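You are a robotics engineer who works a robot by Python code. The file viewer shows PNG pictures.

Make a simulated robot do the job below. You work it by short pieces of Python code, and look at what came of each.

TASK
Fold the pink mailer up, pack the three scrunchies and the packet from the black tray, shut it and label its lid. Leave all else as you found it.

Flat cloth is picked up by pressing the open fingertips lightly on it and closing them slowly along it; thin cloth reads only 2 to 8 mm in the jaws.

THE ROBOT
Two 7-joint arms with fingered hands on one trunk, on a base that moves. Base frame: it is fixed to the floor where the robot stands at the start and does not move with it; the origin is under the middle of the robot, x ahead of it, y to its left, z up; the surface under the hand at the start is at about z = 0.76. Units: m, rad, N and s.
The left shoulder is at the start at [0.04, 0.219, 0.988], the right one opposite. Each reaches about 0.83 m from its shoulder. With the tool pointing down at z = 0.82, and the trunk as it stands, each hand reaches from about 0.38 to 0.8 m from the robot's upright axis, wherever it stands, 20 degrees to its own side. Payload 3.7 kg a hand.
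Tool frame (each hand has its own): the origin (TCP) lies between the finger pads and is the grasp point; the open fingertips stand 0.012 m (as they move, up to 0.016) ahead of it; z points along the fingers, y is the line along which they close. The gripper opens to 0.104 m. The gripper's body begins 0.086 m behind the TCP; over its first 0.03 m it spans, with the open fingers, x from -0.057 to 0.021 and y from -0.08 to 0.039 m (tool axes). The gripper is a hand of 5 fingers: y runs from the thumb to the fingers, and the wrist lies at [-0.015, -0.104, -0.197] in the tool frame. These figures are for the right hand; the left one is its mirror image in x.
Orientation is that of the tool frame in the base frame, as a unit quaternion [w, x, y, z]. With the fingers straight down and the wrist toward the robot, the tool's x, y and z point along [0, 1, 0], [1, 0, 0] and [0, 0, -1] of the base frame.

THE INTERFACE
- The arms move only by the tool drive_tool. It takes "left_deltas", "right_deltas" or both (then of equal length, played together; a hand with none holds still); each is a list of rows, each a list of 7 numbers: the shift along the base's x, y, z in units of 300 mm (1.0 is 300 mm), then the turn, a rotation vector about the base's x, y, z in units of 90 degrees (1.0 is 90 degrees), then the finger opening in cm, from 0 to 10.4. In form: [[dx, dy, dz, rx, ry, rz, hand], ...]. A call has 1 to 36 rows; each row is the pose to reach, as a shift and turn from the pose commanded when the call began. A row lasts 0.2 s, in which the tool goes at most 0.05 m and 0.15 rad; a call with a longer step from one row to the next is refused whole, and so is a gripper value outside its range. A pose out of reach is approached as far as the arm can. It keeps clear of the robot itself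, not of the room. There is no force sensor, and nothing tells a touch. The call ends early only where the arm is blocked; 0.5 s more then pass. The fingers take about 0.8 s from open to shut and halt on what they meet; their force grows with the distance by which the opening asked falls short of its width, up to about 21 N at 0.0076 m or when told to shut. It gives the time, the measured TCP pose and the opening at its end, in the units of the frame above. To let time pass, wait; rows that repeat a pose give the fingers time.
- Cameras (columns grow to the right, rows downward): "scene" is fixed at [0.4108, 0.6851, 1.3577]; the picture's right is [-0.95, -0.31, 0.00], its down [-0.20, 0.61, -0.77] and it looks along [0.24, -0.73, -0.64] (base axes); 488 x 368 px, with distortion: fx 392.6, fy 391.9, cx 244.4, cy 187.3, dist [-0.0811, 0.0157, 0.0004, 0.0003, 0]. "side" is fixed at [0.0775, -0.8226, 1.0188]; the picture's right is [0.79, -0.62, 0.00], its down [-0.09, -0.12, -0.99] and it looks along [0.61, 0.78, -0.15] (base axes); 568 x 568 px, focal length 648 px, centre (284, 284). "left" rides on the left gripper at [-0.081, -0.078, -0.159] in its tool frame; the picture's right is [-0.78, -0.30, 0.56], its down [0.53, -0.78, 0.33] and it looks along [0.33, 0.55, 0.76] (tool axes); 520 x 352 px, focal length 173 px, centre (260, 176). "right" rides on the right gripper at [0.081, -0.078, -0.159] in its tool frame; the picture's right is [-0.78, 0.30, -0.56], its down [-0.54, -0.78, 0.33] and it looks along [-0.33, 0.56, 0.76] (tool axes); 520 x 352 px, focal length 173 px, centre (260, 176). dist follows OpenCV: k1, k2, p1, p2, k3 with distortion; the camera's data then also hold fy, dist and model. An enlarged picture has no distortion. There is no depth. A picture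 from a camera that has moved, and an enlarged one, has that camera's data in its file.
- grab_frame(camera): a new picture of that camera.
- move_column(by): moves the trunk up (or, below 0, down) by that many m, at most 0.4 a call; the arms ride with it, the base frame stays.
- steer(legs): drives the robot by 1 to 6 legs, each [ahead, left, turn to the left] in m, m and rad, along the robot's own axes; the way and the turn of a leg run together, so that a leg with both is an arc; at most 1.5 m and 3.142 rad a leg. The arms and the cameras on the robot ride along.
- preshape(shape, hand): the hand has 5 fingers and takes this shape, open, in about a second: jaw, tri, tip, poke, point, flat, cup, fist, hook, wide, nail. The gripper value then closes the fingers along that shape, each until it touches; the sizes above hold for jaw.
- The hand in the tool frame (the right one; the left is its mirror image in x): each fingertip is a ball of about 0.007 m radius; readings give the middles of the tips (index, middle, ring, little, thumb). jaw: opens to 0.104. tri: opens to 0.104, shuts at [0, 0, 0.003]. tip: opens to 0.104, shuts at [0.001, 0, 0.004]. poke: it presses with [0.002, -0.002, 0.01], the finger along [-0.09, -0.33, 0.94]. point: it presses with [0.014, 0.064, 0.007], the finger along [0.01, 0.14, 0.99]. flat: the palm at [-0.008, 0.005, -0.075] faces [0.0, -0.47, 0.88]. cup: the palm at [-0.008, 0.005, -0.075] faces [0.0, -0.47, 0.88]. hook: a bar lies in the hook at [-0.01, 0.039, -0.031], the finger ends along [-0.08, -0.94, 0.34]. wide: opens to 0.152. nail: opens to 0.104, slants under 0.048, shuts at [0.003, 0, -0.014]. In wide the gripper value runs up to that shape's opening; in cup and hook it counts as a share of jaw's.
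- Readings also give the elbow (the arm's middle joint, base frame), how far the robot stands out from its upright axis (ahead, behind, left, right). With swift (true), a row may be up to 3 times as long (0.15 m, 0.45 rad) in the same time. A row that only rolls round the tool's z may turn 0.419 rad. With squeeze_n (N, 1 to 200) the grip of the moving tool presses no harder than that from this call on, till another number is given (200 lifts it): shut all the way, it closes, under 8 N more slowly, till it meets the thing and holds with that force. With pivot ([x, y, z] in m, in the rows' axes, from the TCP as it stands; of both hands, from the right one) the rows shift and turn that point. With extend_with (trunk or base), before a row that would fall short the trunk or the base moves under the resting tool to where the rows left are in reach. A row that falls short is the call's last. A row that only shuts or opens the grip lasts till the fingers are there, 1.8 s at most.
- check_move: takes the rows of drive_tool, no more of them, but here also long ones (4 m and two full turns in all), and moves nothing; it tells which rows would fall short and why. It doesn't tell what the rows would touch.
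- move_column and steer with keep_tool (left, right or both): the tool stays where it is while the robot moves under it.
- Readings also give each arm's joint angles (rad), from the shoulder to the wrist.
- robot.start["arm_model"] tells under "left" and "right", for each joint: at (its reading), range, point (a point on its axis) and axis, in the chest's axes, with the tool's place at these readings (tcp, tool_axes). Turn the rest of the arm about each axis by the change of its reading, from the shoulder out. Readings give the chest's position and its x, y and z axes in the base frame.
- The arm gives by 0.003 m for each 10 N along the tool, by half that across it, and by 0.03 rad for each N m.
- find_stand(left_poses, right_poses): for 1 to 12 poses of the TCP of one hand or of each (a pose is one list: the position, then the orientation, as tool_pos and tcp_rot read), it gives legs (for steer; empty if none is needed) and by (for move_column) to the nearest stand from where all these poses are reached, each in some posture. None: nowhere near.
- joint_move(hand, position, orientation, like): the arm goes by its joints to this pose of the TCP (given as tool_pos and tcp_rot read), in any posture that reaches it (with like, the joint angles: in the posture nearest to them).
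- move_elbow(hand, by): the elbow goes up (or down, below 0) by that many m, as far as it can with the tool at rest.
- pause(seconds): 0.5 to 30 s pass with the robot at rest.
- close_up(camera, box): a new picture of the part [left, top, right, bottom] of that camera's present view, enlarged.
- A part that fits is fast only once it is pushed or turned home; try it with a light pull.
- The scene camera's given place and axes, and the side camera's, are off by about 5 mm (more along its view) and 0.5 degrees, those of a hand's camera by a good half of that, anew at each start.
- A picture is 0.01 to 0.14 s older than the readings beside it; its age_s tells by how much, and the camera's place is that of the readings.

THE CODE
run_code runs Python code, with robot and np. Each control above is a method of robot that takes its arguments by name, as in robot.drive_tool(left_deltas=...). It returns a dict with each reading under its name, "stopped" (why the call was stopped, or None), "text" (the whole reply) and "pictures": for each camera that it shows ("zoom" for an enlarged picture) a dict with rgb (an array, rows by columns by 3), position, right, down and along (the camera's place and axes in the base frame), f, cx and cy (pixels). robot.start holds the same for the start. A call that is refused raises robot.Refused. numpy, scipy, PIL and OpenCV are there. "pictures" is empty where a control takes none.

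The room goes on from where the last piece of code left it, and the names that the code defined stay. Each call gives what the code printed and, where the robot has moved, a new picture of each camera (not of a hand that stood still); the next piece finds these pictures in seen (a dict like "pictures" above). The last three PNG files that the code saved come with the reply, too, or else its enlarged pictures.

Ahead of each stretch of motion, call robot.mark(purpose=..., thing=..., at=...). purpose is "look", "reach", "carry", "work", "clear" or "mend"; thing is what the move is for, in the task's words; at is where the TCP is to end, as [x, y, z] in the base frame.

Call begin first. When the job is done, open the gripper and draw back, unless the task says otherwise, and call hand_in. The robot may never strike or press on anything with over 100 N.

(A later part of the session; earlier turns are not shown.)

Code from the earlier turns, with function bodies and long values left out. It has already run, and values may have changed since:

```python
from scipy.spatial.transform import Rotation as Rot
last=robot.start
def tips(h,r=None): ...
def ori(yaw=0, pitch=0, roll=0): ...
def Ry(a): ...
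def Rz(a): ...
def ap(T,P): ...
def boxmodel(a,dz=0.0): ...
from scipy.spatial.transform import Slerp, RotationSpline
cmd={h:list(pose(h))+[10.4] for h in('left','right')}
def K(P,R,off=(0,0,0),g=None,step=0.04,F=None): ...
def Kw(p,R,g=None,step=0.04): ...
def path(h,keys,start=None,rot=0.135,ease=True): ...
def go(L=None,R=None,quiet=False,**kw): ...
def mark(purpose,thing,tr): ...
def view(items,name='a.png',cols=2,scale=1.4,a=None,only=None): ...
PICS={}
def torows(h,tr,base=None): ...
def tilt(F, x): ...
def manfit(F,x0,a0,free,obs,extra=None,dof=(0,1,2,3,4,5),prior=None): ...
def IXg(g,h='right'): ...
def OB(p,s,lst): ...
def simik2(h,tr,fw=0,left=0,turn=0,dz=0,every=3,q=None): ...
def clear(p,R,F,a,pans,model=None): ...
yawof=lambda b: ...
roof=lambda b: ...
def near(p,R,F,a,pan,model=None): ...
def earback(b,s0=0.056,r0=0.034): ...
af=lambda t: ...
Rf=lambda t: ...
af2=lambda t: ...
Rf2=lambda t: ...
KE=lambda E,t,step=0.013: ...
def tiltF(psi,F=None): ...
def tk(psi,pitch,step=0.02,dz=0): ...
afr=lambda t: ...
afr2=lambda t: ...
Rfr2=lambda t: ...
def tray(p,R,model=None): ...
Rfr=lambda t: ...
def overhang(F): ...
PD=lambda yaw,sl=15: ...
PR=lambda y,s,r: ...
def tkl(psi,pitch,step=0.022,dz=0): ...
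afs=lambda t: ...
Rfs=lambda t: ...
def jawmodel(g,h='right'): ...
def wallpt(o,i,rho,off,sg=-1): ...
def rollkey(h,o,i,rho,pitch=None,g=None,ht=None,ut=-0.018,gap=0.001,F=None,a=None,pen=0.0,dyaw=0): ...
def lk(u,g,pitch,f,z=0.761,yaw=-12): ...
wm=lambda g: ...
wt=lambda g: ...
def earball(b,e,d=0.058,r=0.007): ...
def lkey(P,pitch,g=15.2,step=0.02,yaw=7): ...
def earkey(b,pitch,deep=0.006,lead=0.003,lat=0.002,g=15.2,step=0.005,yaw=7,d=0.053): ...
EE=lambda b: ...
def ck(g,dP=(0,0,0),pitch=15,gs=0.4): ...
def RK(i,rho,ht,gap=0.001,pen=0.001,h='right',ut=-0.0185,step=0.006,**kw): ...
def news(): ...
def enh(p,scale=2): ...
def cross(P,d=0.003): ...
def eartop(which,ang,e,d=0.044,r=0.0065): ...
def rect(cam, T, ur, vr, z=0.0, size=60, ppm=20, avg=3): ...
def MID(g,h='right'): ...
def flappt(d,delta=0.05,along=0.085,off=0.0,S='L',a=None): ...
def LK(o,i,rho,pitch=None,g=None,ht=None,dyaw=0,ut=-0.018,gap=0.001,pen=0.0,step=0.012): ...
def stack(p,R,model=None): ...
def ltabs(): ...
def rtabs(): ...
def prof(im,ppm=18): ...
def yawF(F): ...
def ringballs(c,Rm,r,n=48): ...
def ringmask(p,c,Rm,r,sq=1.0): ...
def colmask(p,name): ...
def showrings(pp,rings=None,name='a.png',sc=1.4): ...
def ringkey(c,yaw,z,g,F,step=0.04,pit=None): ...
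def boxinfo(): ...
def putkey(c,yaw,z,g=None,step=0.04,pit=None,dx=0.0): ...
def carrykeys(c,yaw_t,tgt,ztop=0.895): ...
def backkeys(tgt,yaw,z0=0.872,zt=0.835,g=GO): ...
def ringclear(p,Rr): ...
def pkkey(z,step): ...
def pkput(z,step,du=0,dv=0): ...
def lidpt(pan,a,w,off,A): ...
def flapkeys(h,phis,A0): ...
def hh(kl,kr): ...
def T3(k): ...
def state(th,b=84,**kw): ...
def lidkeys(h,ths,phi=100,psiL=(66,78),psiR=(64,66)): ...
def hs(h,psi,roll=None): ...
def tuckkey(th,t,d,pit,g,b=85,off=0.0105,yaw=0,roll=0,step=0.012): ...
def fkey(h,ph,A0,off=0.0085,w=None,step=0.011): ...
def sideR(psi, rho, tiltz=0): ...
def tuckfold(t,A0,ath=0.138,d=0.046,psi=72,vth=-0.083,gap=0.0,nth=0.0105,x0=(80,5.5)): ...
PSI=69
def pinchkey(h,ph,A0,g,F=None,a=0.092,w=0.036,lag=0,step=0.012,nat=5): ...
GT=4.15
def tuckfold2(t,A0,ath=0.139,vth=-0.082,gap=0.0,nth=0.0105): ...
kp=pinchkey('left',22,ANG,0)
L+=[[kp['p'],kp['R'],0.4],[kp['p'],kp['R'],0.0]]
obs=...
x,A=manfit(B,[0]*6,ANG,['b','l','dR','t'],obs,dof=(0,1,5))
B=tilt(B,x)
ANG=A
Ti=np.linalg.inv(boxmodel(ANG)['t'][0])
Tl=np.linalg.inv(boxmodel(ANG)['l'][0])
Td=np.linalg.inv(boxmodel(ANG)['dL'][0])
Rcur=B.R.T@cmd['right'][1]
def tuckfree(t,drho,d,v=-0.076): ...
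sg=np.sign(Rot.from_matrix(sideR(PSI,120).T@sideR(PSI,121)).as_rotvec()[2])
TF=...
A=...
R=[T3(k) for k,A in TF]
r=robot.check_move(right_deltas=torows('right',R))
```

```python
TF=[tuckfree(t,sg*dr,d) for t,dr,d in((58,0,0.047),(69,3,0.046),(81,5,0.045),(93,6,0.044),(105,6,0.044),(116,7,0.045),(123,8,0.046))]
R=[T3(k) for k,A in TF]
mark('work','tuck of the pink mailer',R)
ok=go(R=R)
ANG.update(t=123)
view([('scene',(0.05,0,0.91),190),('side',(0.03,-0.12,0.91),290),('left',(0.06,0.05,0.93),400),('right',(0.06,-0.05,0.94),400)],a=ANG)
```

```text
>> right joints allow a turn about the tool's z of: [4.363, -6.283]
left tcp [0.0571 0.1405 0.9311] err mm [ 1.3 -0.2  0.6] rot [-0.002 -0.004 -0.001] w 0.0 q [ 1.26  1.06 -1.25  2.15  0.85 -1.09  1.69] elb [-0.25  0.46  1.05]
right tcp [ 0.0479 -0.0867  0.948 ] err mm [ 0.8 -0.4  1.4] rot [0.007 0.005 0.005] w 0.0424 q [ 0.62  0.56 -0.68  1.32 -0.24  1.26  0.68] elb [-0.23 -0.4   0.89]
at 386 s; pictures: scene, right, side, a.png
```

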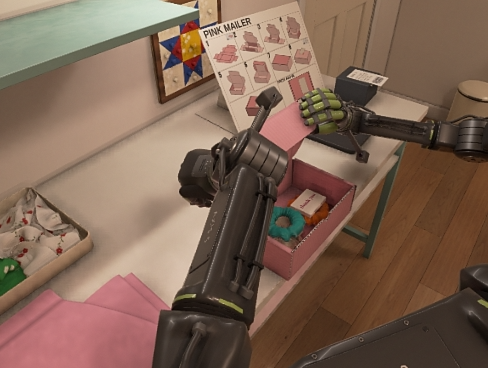

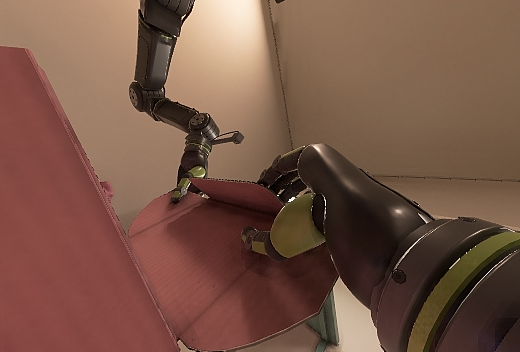

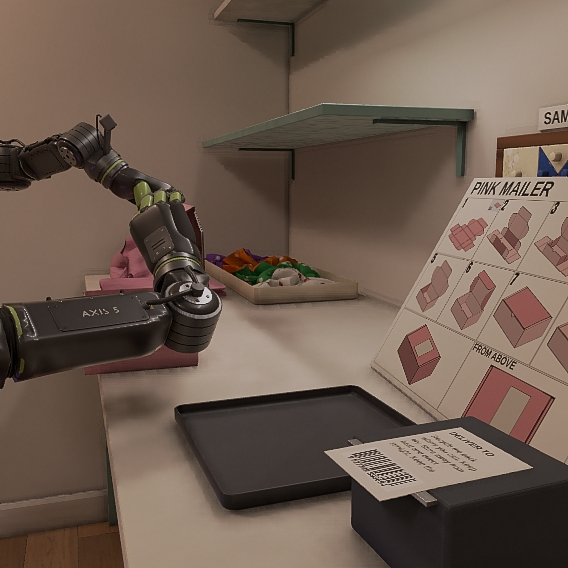

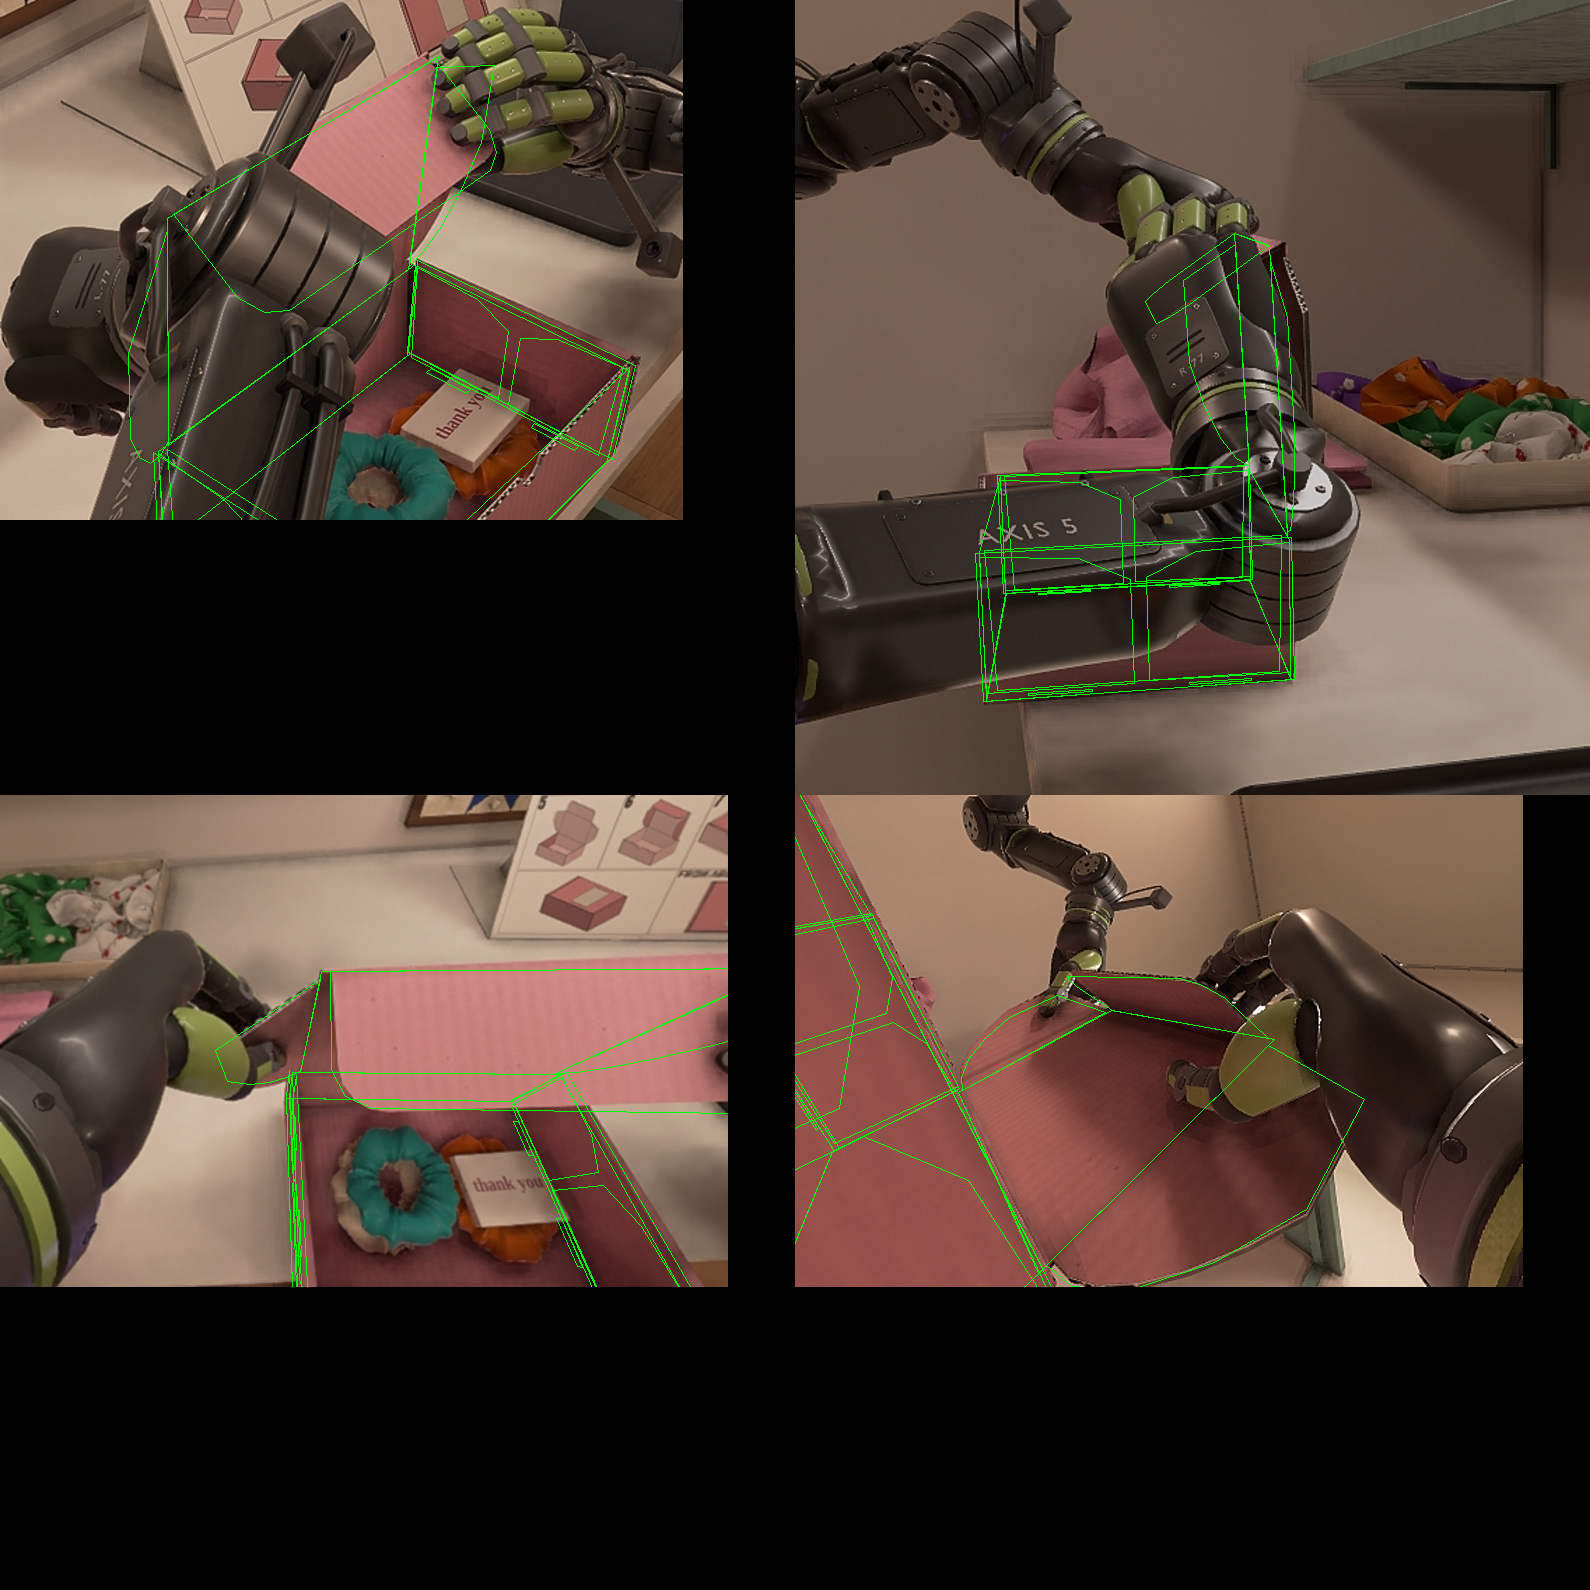

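```python
Ab=dict(ANG,t=60,l=1.5,b=88.5)
def pinchkey(h,ph,A0,g,F=None,a=0.092,w=0.036,lag=0,step=0.012,nat=5,roll=None):
    pan='dL' if h=='left' else 'dR'; A=dict(A0); A[pan]=ph; th=A['b']+A['l']-90
    R=Ry(-th*0.5)@hs(h,90-ph+lag,roll)@Rz(nat if h=='left' else -nat)
    return K(lidpt(pan,a,w,0,A),R,(0,0,0.003),g=g,step=step,F=F)
ka=[tuckfree(t,sg*dr,d)[0] for t,dr,d in((104,5,0.045),(82,2,0.046),(62,-4,0.047))]
for k in ka: k['step']=0.018
kb=K((0.056,-0.128,0.996),sideR(73,95,6),g=5.2,step=0.025)
kc=K((0.070,-0.152,0.968),sideR(81,50,26),g=5.0,step=0.025)
kd=pinchkey('right',0,Ab,3.6,roll=40)
R=path('right',ka+[kb,kc,kd])
for p,Rr,gg in R: print(np.round(B.l(p),3),round(gg,1),clear(p,Rr,B,Ab,['l','t','dR'],jawmodel(gg)))
q=simik2('right',R)
r=robot.check_move(right_deltas=torows('right',R)); print(r['text'].split('\n')[0])
```

```text
[ 0.044 -0.086  0.956] 4.2 {'l': (8.9, 'th2'), 't': (-7.2, 'ring2'), 'dR': (10.3, 'th3'), 'table': (56.1, 'cam')}
[ 0.043 -0.086  0.974] 4.2 {'l': (11.4, 'th2'), 't': (-10.0, 'mid2'), 'dR': (13.4, 'th3'), 'table': (75.6, 'cam')}
[ 0.047 -0.085  0.991] 4.2 {'l': (10.4, 'th'), 't': (-6.5, 'ix2'), 'dR': (13.7, 'th2'), 'table': (97.2, 'cam')}
[ 0.05  -0.101  0.994] 4.6 {'l': (10.5, 'th'), 't': (2.7, 'ix'), 'dR': (10.9, 'th2'), 'table': (109.1, 'wrist')}
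[ 0.055 -0.123  0.996] 5.0 {'l': (15.3, 'th'), 't': (13.1, 'ix'), 'dR': (9.7, 'th'), 'table': (114.8, 'wrist')}
[ 0.058 -0.132  0.996] 5.2 {'l': (22.9, 'th'), 't': (21.4, 'ix'), 'dR': (10.7, 'th'), 'table': (122.8, 'wrist')}
[ 0.061 -0.138  0.993] 5.1 {'l': (29.4, 'th'), 't': (25.8, 'ix'), 'dR': (12.1, 'th'), 'table': (132.0, 'wrist')}
[ 0.064 -0.144  0.989] 5.1 {'l': (33.2, 'mid'), 't': (28.4, 'ix'), 'dR': (13.7, 'th'), 'table': (141.0, 'wrist')}
[ 0.066 -0.148  0.983] 5.1 {'l': (29.6, 'ix'), 't': (29.4, 'ix'), 'dR': (15.4, 'th'), 'table': (150.1, 'wrist')}
[ 0.068 -0.151  0.977] 5.1 {'l': (26.3, 'ix'), 't': (29.3, 'ix'), 'dR': (17.3, 'th'), 'table': (159.7, 'wrist')}
[ 0.07  -0.152  0.971] 5.0 {'l': (24.2, 'ix'), 't': (28.1, 'ix'), 'dR': (19.4, 'th'), 'table': (170.0, 'wrist')}
[ 0.07  -0.152  0.966] 4.9 {'l': (23.3, 'ix'), 't': (27.3, 'ix'), 'dR': (13.9, 'ix'), 'table': (175.4, 'th')}
[ 0.071 -0.151  0.96 ] 4.7 {'l': (24.2, 'ix'), 't': (28.7, 'ix'), 'dR': (9.4, 'ix'), 'table': (173.3, 'th')}
[ 0.073 -0.151  0.954] 4.4 {'l': (25.5, 'ix'), 't': (32.7, 'ix'), 'dR': (8.9, 'ix'), 'table': (170.8, 'th')}
[ 0.074 -0.15   0.947] 4.2 {'l': (26.8, 'ix'), 't': (38.6, 'ix'), 'dR': (11.3, 'ix'), 'table': (167.9, 'th')}
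[ 0.075 -0.149  0.941] 4.0 {'l': (28.0, 'ix'), 't': (45.2, 'ix2'), 'dR': (13.3, 'ix'), 'table': (161.3, 'ring')}
[ 0.077 -0.148  0.934] 3.7 {'l': (29.1, 'ix'), 't': (52.8, 'ix2'), 'dR': (15.0, 'ix'), 'table': (151.6, 'ring')}
[ 0.078 -0.147  0.93 ] 3.6 {'l': (29.5, 'ix'), 't': (57.3, 'ix2'), 'dR': (15.7, 'ix'), 'table': (146.4, 'ring')}
0 [ 0.61  0.58 -0.68  1.37 -0.22  1.22  0.7 ] err 0.000 0.00 elb [-0.29 -0.41  0.88] wr [-0.02 -0.3   0.88] d 0.498
3 [ 0.59  0.67 -0.67  1.51 -0.09  1.    0.96] err 0.000 0.00 elb [-0.3  -0.43  0.89] wr [-0.04 -0.31  0.91] d 0.471
6 [ 0.6   0.85 -0.72  1.62  0.02  0.78  1.28] err 0.000 0.00 elb [-0.32 -0.47  0.93] wr [-0.06 -0.35  0.93] d 0.451
9 [ 0.72  1.01 -0.89  1.73  0.04  0.52  1.62] err 0.000 0.00 elb [-0.33 -0.51  0.97] wr [-0.08 -0.36  0.96] d 0.427
12 [ 1.12  1.15 -1.35  1.85 -0.08  0.21  2.1 ] err 0.000 0.00 elb [-0.32 -0.53  1.04] wr [-0.09 -0.35  1.  ] d 0.398
15 [ 2.02  0.99 -2.34  1.94  0.02 -0.04  2.51] err 0.000 0.00 elb [-0.29 -0.5   1.17] wr [-0.09 -0.32  1.04] d 0.379
17 [ 2.22  0.79 -2.57  1.93  0.6  -0.07  2.22] err 0.006 0.01 elb [-0.27 -0.46  1.23] wr [-0.08 -0.3   1.07] d 0.382
every row is in reach
at 386 s; pictures: scene, side
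```

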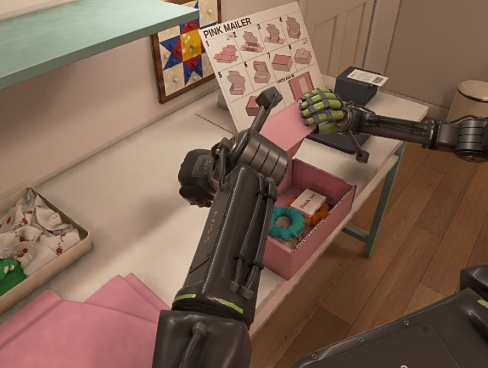

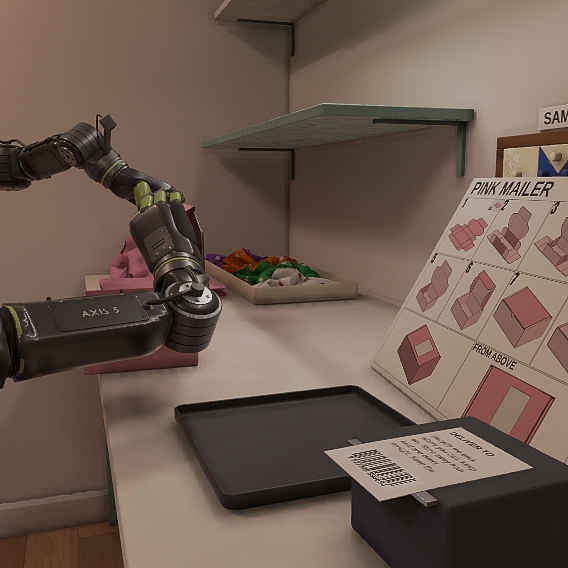

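```python
kb=K((0.054,-0.122,0.998),sideR(70,92,0),g=5.4,step=0.025)
kc=K((0.070,-0.140,0.990),sideR(70,48,3),g=5.6,step=0.025)
kc2=Kw(B.w([0.072,-0.148,0.962]),Slerp([0,1],Rot.from_matrix([B.R@sideR(70,48,3),B.R@ori(-17,0,46)]))(0.6).as_matrix(),g=5.0,step=0.025)
kd=pinchkey('right',0,Ab,3.6,roll=42)
R=path('right',ka+[kb,kc,kc2,kd])
print([min(v[0] for k_,v in clear(p,Rr,B,Ab,['l','t','dR'],jawmodel(gg)).items()) for p,Rr,gg in R])
q=simik2('right',R,every=1)
r=robot.check_move(right_deltas=torows('right',R)); print(r['text'].split('\n')[0])
```

```text
[-7.2, -9.9, -6.4, 3.5, 11.7, 13.1, 14.4, 15.5, 16.6, 18.0, 19.9, 21.7, 23.2, 24.5, 20.9, 17.8, 15.1, 15.4, 15.7, 15.7]
0 [ 0.61  0.58 -0.68  1.37 -0.22  1.22  0.7 ] err 0.000 0.00 elb [-0.29 -0.41  0.88] wr [-0.02 -0.3   0.88] d 0.498
1 [ 0.6   0.6  -0.67  1.43 -0.19  1.15  0.76] err 0.000 0.00 elb [-0.3  -0.41  0.89] wr [-0.02 -0.3   0.89] d 0.487
2 [ 0.6   0.61 -0.66  1.48 -0.13  1.06  0.84] err 0.000 0.00 elb [-0.3  -0.42  0.89] wr [-0.03 -0.29  0.9 ] d 0.477
3 [ 0.56  0.64 -0.65  1.52 -0.07  1.    0.92] err 0.000 0.00 elb [-0.31 -0.42  0.89] wr [-0.04 -0.3   0.9 ] d 0.470
4 [ 0.53  0.67 -0.62  1.55  0.    0.95  0.99] err 0.000 0.00 elb [-0.32 -0.43  0.89] wr [-0.05 -0.32  0.9 ] d 0.464
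5 [ 0.49  0.7  -0.61  1.59  0.07  0.87  1.06] err 0.000 0.00 elb [-0.33 -0.44  0.89] wr [-0.06 -0.32  0.89] d 0.456
6 [ 0.46  0.72 -0.6   1.64  0.13  0.78  1.11] err 0.000 0.00 elb [-0.34 -0.44  0.89] wr [-0.07 -0.32  0.89] d 0.447
7 [ 0.43  0.74 -0.59  1.68  0.18  0.68  1.17] err 0.000 0.00 elb [-0.34 -0.45  0.89] wr [-0.08 -0.32  0.9 ] d 0.437
8 [ 0.41  0.76 -0.58  1.73  0.24  0.58  1.22] err 0.000 0.00 elb [-0.35 -0.45  0.89] wr [-0.09 -0.32  0.9 ] d 0.426
9 [ 0.38  0.77 -0.57  1.78  0.3   0.47  1.27] err 0.000 0.00 elb [-0.36 -0.46  0.89] wr [-0.1  -0.32  0.9 ] d 0.415
10 [ 0.36  0.79 -0.56  1.83  0.37  0.36  1.32] err 0.000 0.00 elb [-0.36 -0.46  0.89] wr [-0.11 -0.31  0.91] d 0.404
11 [ 0.34  0.82 -0.53  1.91  0.42  0.2   1.34] err 0.000 0.00 elb [-0.37 -0.47  0.89] wr [-0.12 -0.31  0.93] d 0.385
12 [ 0.33  0.86 -0.5   1.99  0.46  0.01  1.36] err 0.000 0.00 elb [-0.37 -0.48  0.9 ] wr [-0.14 -0.31  0.95] d 0.366
13 [ 0.34  0.88 -0.49  2.06  0.49 -0.18  1.39] err 0.000 0.00 elb [-0.37 -0.48  0.91] wr [-0.14 -0.31  0.97] d 0.350
14 [ 0.38  0.9  -0.49  2.1   0.53 -0.36  1.43] err 0.000 0.00 elb [-0.37 -0.49  0.92] wr [-0.15 -0.31  0.99] d 0.338
15 [ 0.44  0.91 -0.52  2.14  0.58 -0.55  1.46] err 0.000 0.00 elb [-0.36 -0.49  0.92] wr [-0.15 -0.3   1.01] d 0.329
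16 [ 0.6   0.98 -0.65  2.1   0.77 -0.6   1.36] err 0.000 0.00 elb [-0.34 -0.5   0.95] wr [-0.14 -0.3   1.02] d 0.339
17 [ 0.76  1.   -0.77  2.04  0.98 -0.67  1.22] err 0.000 0.00 elb [-0.32 -0.5   0.98] wr [-0.12 -0.31  1.04] d 0.354
18 [ 0.88  0.98 -0.84  1.97  1.15 -0.78  1.08] err 0.000 0.00 elb [-0.31 -0.5   0.99] wr [-0.1  -0.3   1.05] d 0.372
19 [ 0.93  0.95 -0.87  1.92  1.22 -0.85  1.01] err 0.000 0.00 elb [-0.3  -0.49  0.99] wr [-0.08 -0.3   1.06] d 0.383
every row is in reach
at 386 s; pictures: scene, side
```

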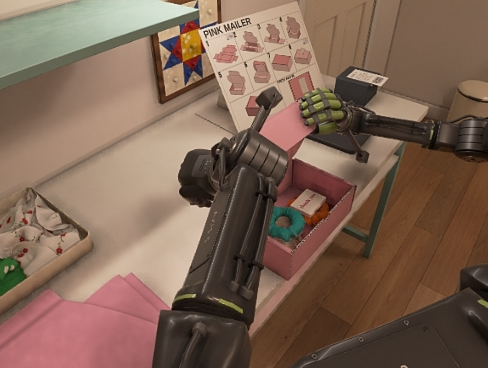

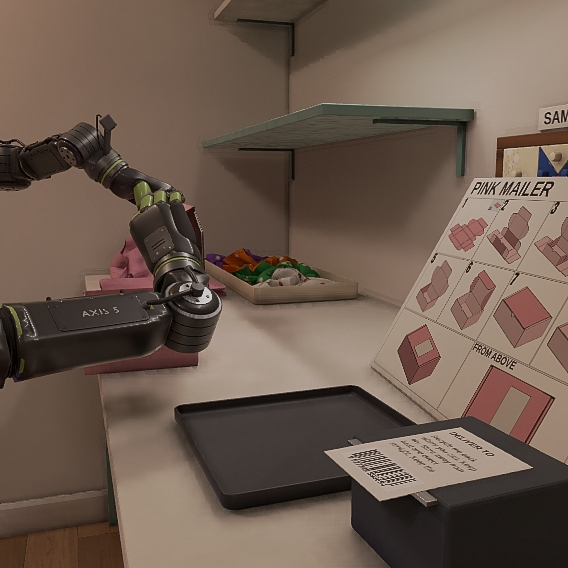

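```python
mark('reach','right lid flap of the pink mailer',R)
ok=go(R=R)
ANG=Ab
print(np.round(B.l(tips('right')),4))
view([('scene',(0.05,0,0.91),190),('side',(0.03,-0.12,0.91),290),('left',(0.06,0.05,0.93),400),('right',(0.06,-0.05,0.92),400)],a=ANG)
```

```text
>> right joints allow a turn about the tool's z of: [2.618, -3.316]
left tcp [0.0557 0.1396 0.93  ] err mm [-0.2 -1.  -0.5] rot [ 0.001 -0.002 -0.003] w 0.0 q [ 1.26  1.05 -1.25  2.15  0.86 -1.09  1.68] elb [-0.25  0.46  1.05]
right tcp [ 0.0803 -0.1482  0.9288] err mm [ 2.4 -0.9 -0.9] rot [0.003 0.002 0.001] w 0.0374 q [ 0.9   0.95 -0.83  1.92  1.22 -0.87  1.  ] elb [-0.23 -0.49  0.99]
[[ 0.1048 -0.14    0.9319]
 [ 0.1069 -0.1519  0.9198]
 [ 0.1081 -0.1665  0.9125]
 [ 0.1118 -0.1854  0.9112]
 [ 0.0534 -0.1481  0.9254]]
at 391 s; pictures: scene, right, side, a.png
```

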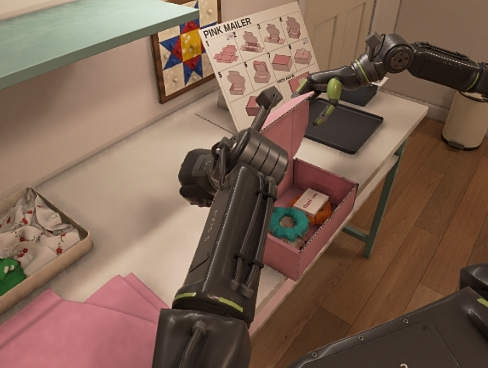

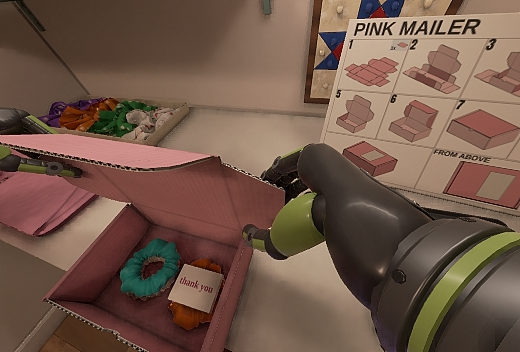

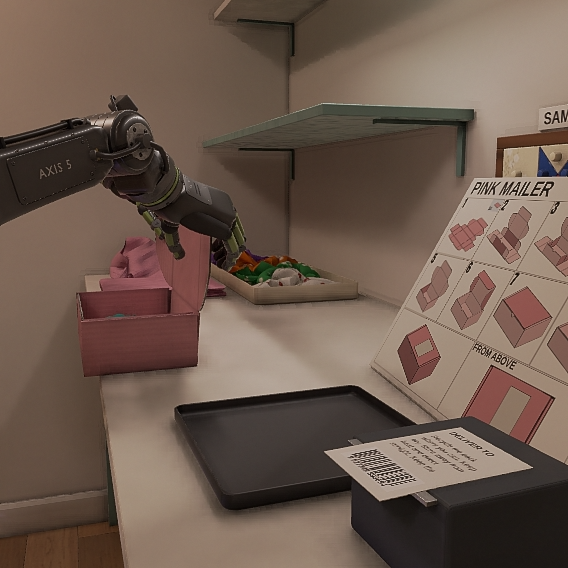

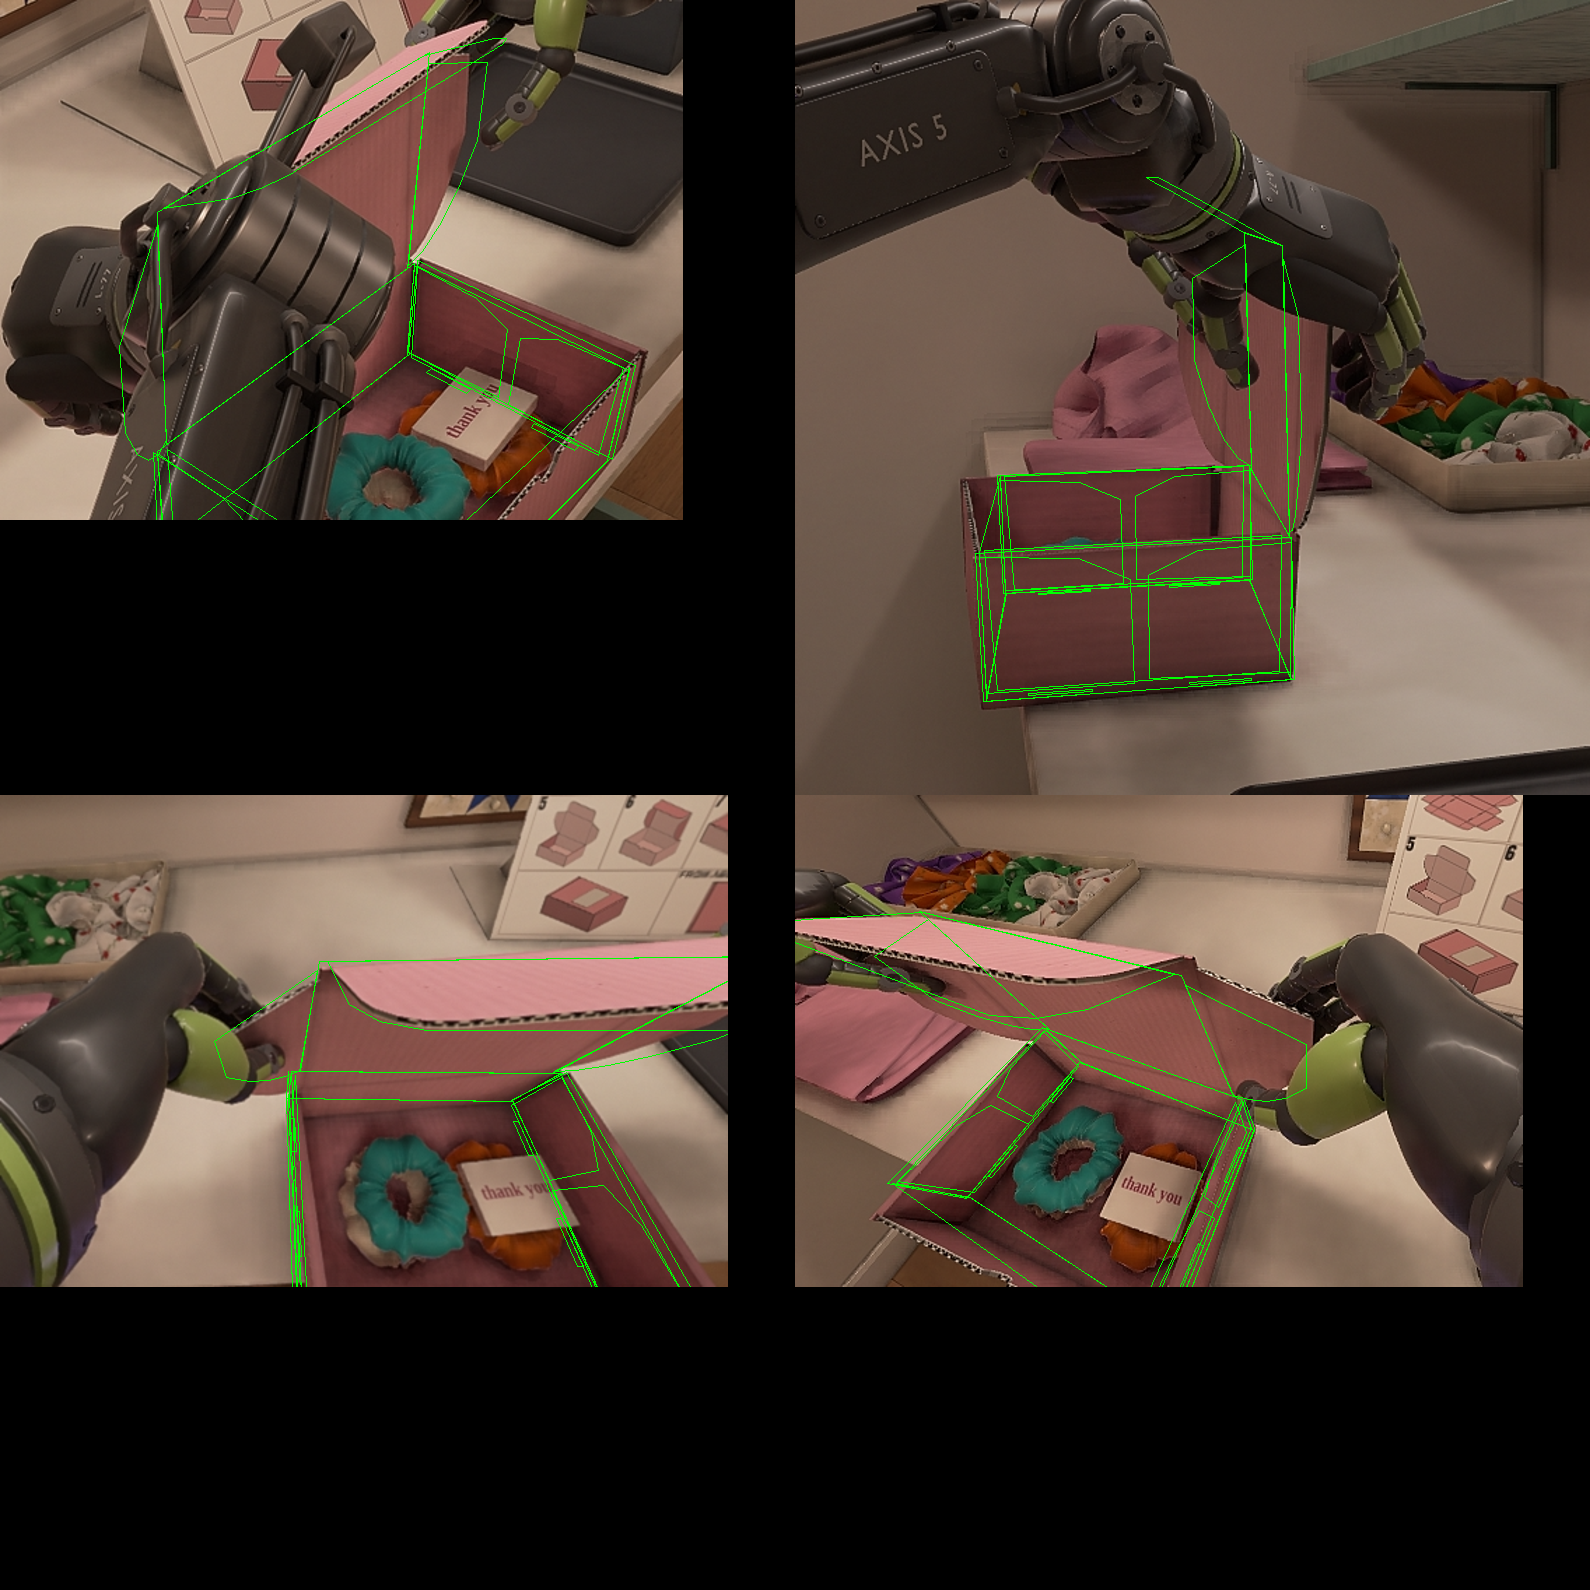

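```python
obs=OB(PICS[1],1.4,[((188,707),'oR',(-.0776,-.1195)),((177,558),'oR',(-.0776,-.195)),((497,677),'oR',(.0776,-.1195)),((166,481),'oL',(-.0776,.195))])
obs+=OB(PICS[0],1.4,[((646,353),'oR',(-.0776,-.195)),((469,53),'dR',(.269,-.1735))])
obs+=OB(PICS[2],1.4,[((320,171),'l',(.300,.1093)),((425,230),'t',(.369,.085)),((560,273),'l',(.150,-.1093))])
obs+=OB(PICS[3],1.4,[((400,163),'l',(.300,-.1093)),((123,120),'l',(.300,.1093)),((518,225),'dR',(.269,-.1735)),((79,424),'oL',(-.0776,.195)),((265,183),'t',(.369,-.085))])
x,A=manfit(B,[0]*6,ANG,['b','l','dR','t'],obs,dof=(0,1,5))
B=tilt(B,x); ANG=A; boxinfo()
def inpan(pan,h,A=None): return np.round(ap(np.linalg.inv(boxmodel(A or ANG)[pan][0]),B.l(tips(h))),4)
print(inpan('dL','left')); print(inpan('dR','right'))
view([('scene',(0.05,0,0.91),190),('side',(0.03,-0.12,0.91),290),('left',(0.06,0.05,0.93),400),('right',(0.06,-0.05,0.92),400)],a=ANG)
```

```text
x [-0.0097 -0.0084  0.      0.      0.      4.8545] {'b': 87.6, 'l': -4.7, 'dR': 5.3, 't': 66.9} res mm [ 0.   1.3  1.6  0.7  1.5  1.8  1.3 -0.2  0.4 -0.1 -1.   1.4 -0.1 -1.7  5.1 -0.1 -5.2  4.1  2.8 -2.9  2.6 -1.7  0.9  1.1 -1.9  1.6 -5.8  1.9]
box [-0.0647 -0.0137  0.7615] 3.9 margins [-0.019, -0.023]
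[[ 0.2438  0.1366 -0.0069]
 [ 0.2351  0.1505 -0.0105]
 [ 0.2278  0.1654 -0.0129]
 [ 0.2291  0.1841 -0.0177]
 [ 0.2409  0.1443  0.0036]]
[[ 0.2487 -0.1396 -0.0147]
 [ 0.2368 -0.1514 -0.0183]
 [ 0.2296 -0.1659 -0.0205]
 [ 0.2285 -0.1847 -0.0245]
 [ 0.2358 -0.148   0.0355]]
at 391 s; pictures: a.png
```

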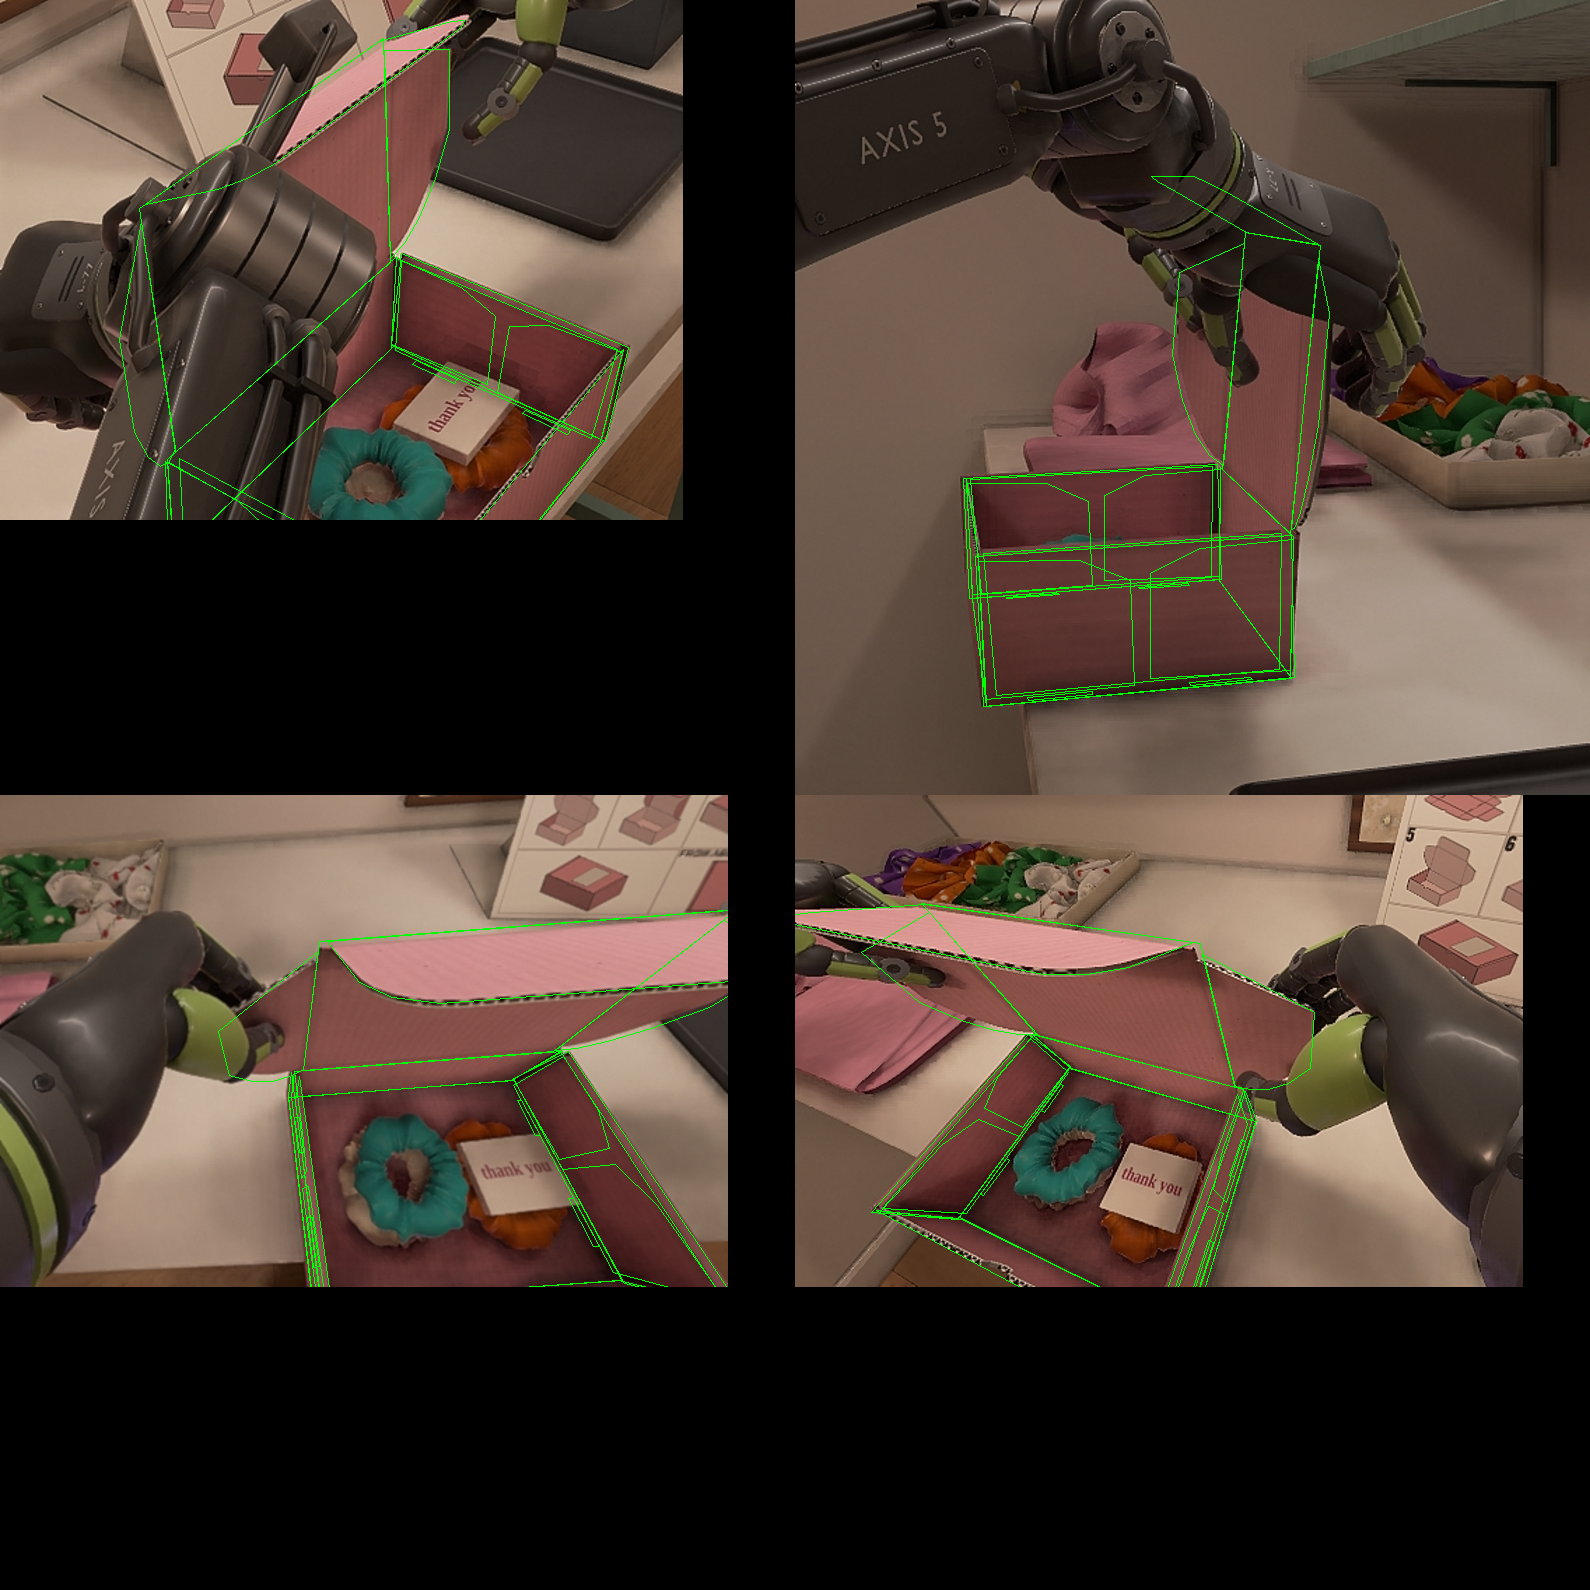

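```python
ANG.update(b=85.5,l=-2.3,dR=2.5,dL=24,t=64)
kp=pinchkey('right',4,ANG,1.6,roll=42,w=0.037)
R=path('right',[kp],ease=False); R+=[[kp['p'],kp['R'],0.5],[kp['p'],kp['R'],0.0]]
print(len(R),np.round(B.l(kp['p']),4))
mark('reach','right lid flap of the pink mailer',R)
go(R=R)
print(inpan('dL','left')); print(inpan('dR','right')); print(last['left_fingertips'],last['right_fingertips'])
view([('scene',(0.05,0,0.91),190),('side',(0.03,-0.12,0.91),290),('left',(0.06,0.05,0.93),400),('right',(0.06,-0.05,0.92),400)],a=ANG)
```

```text
4 [ 0.0901 -0.1482  0.9292]
  >> right joints allow a turn about the tool's z of: [2.793, -2.269]
left tcp [0.0775 0.1431 0.932 ] err mm [-0.5  0.2  1.5] rot [-0.001 -0.002 -0.003] w 0.0 q [ 1.26  1.05 -1.25  2.15  0.86 -1.09  1.68] elb [-0.2   0.49  1.05]
right tcp [ 0.0916 -0.1494  0.9284] err mm [ 1.4 -1.2 -0.8] rot [ 0.002  0.001 -0.002] w 0.0042 q [ 0.97  0.91 -0.87  1.82  1.3  -0.92  0.94] elb [-0.25 -0.46  0.99]
[[ 0.2447  0.1402 -0.0033]
 [ 0.2374  0.152  -0.0065]
 [ 0.2291  0.1673 -0.0091]
 [ 0.2309  0.1873 -0.0104]
 [ 0.2423  0.1472  0.0067]]
[[ 0.2466 -0.1428 -0.0057]
 [ 0.2349 -0.1546 -0.0079]
 [ 0.225  -0.169  -0.0088]
 [ 0.2256 -0.1901 -0.0094]
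 [ 0.2426 -0.1483  0.0057]]
[[-0.0038, 0.0048, 0.0044], [0.0105, 0.0049, 0.0035], [0.0279, 0.0037, 0.0013], [0.043, 0.0018, -0.0118], [0.001, -0.0065, 0.0022]] [[0.0063, 0.0058, 0.0026], [-0.0104, 0.0062, 0.0034], [-0.0277, 0.0054, 0.0011], [-0.043, 0.0053, -0.0135], [0.0008, -0.0062, 0.0011]]
at 394 s; pictures: scene, right, side, a.png
```

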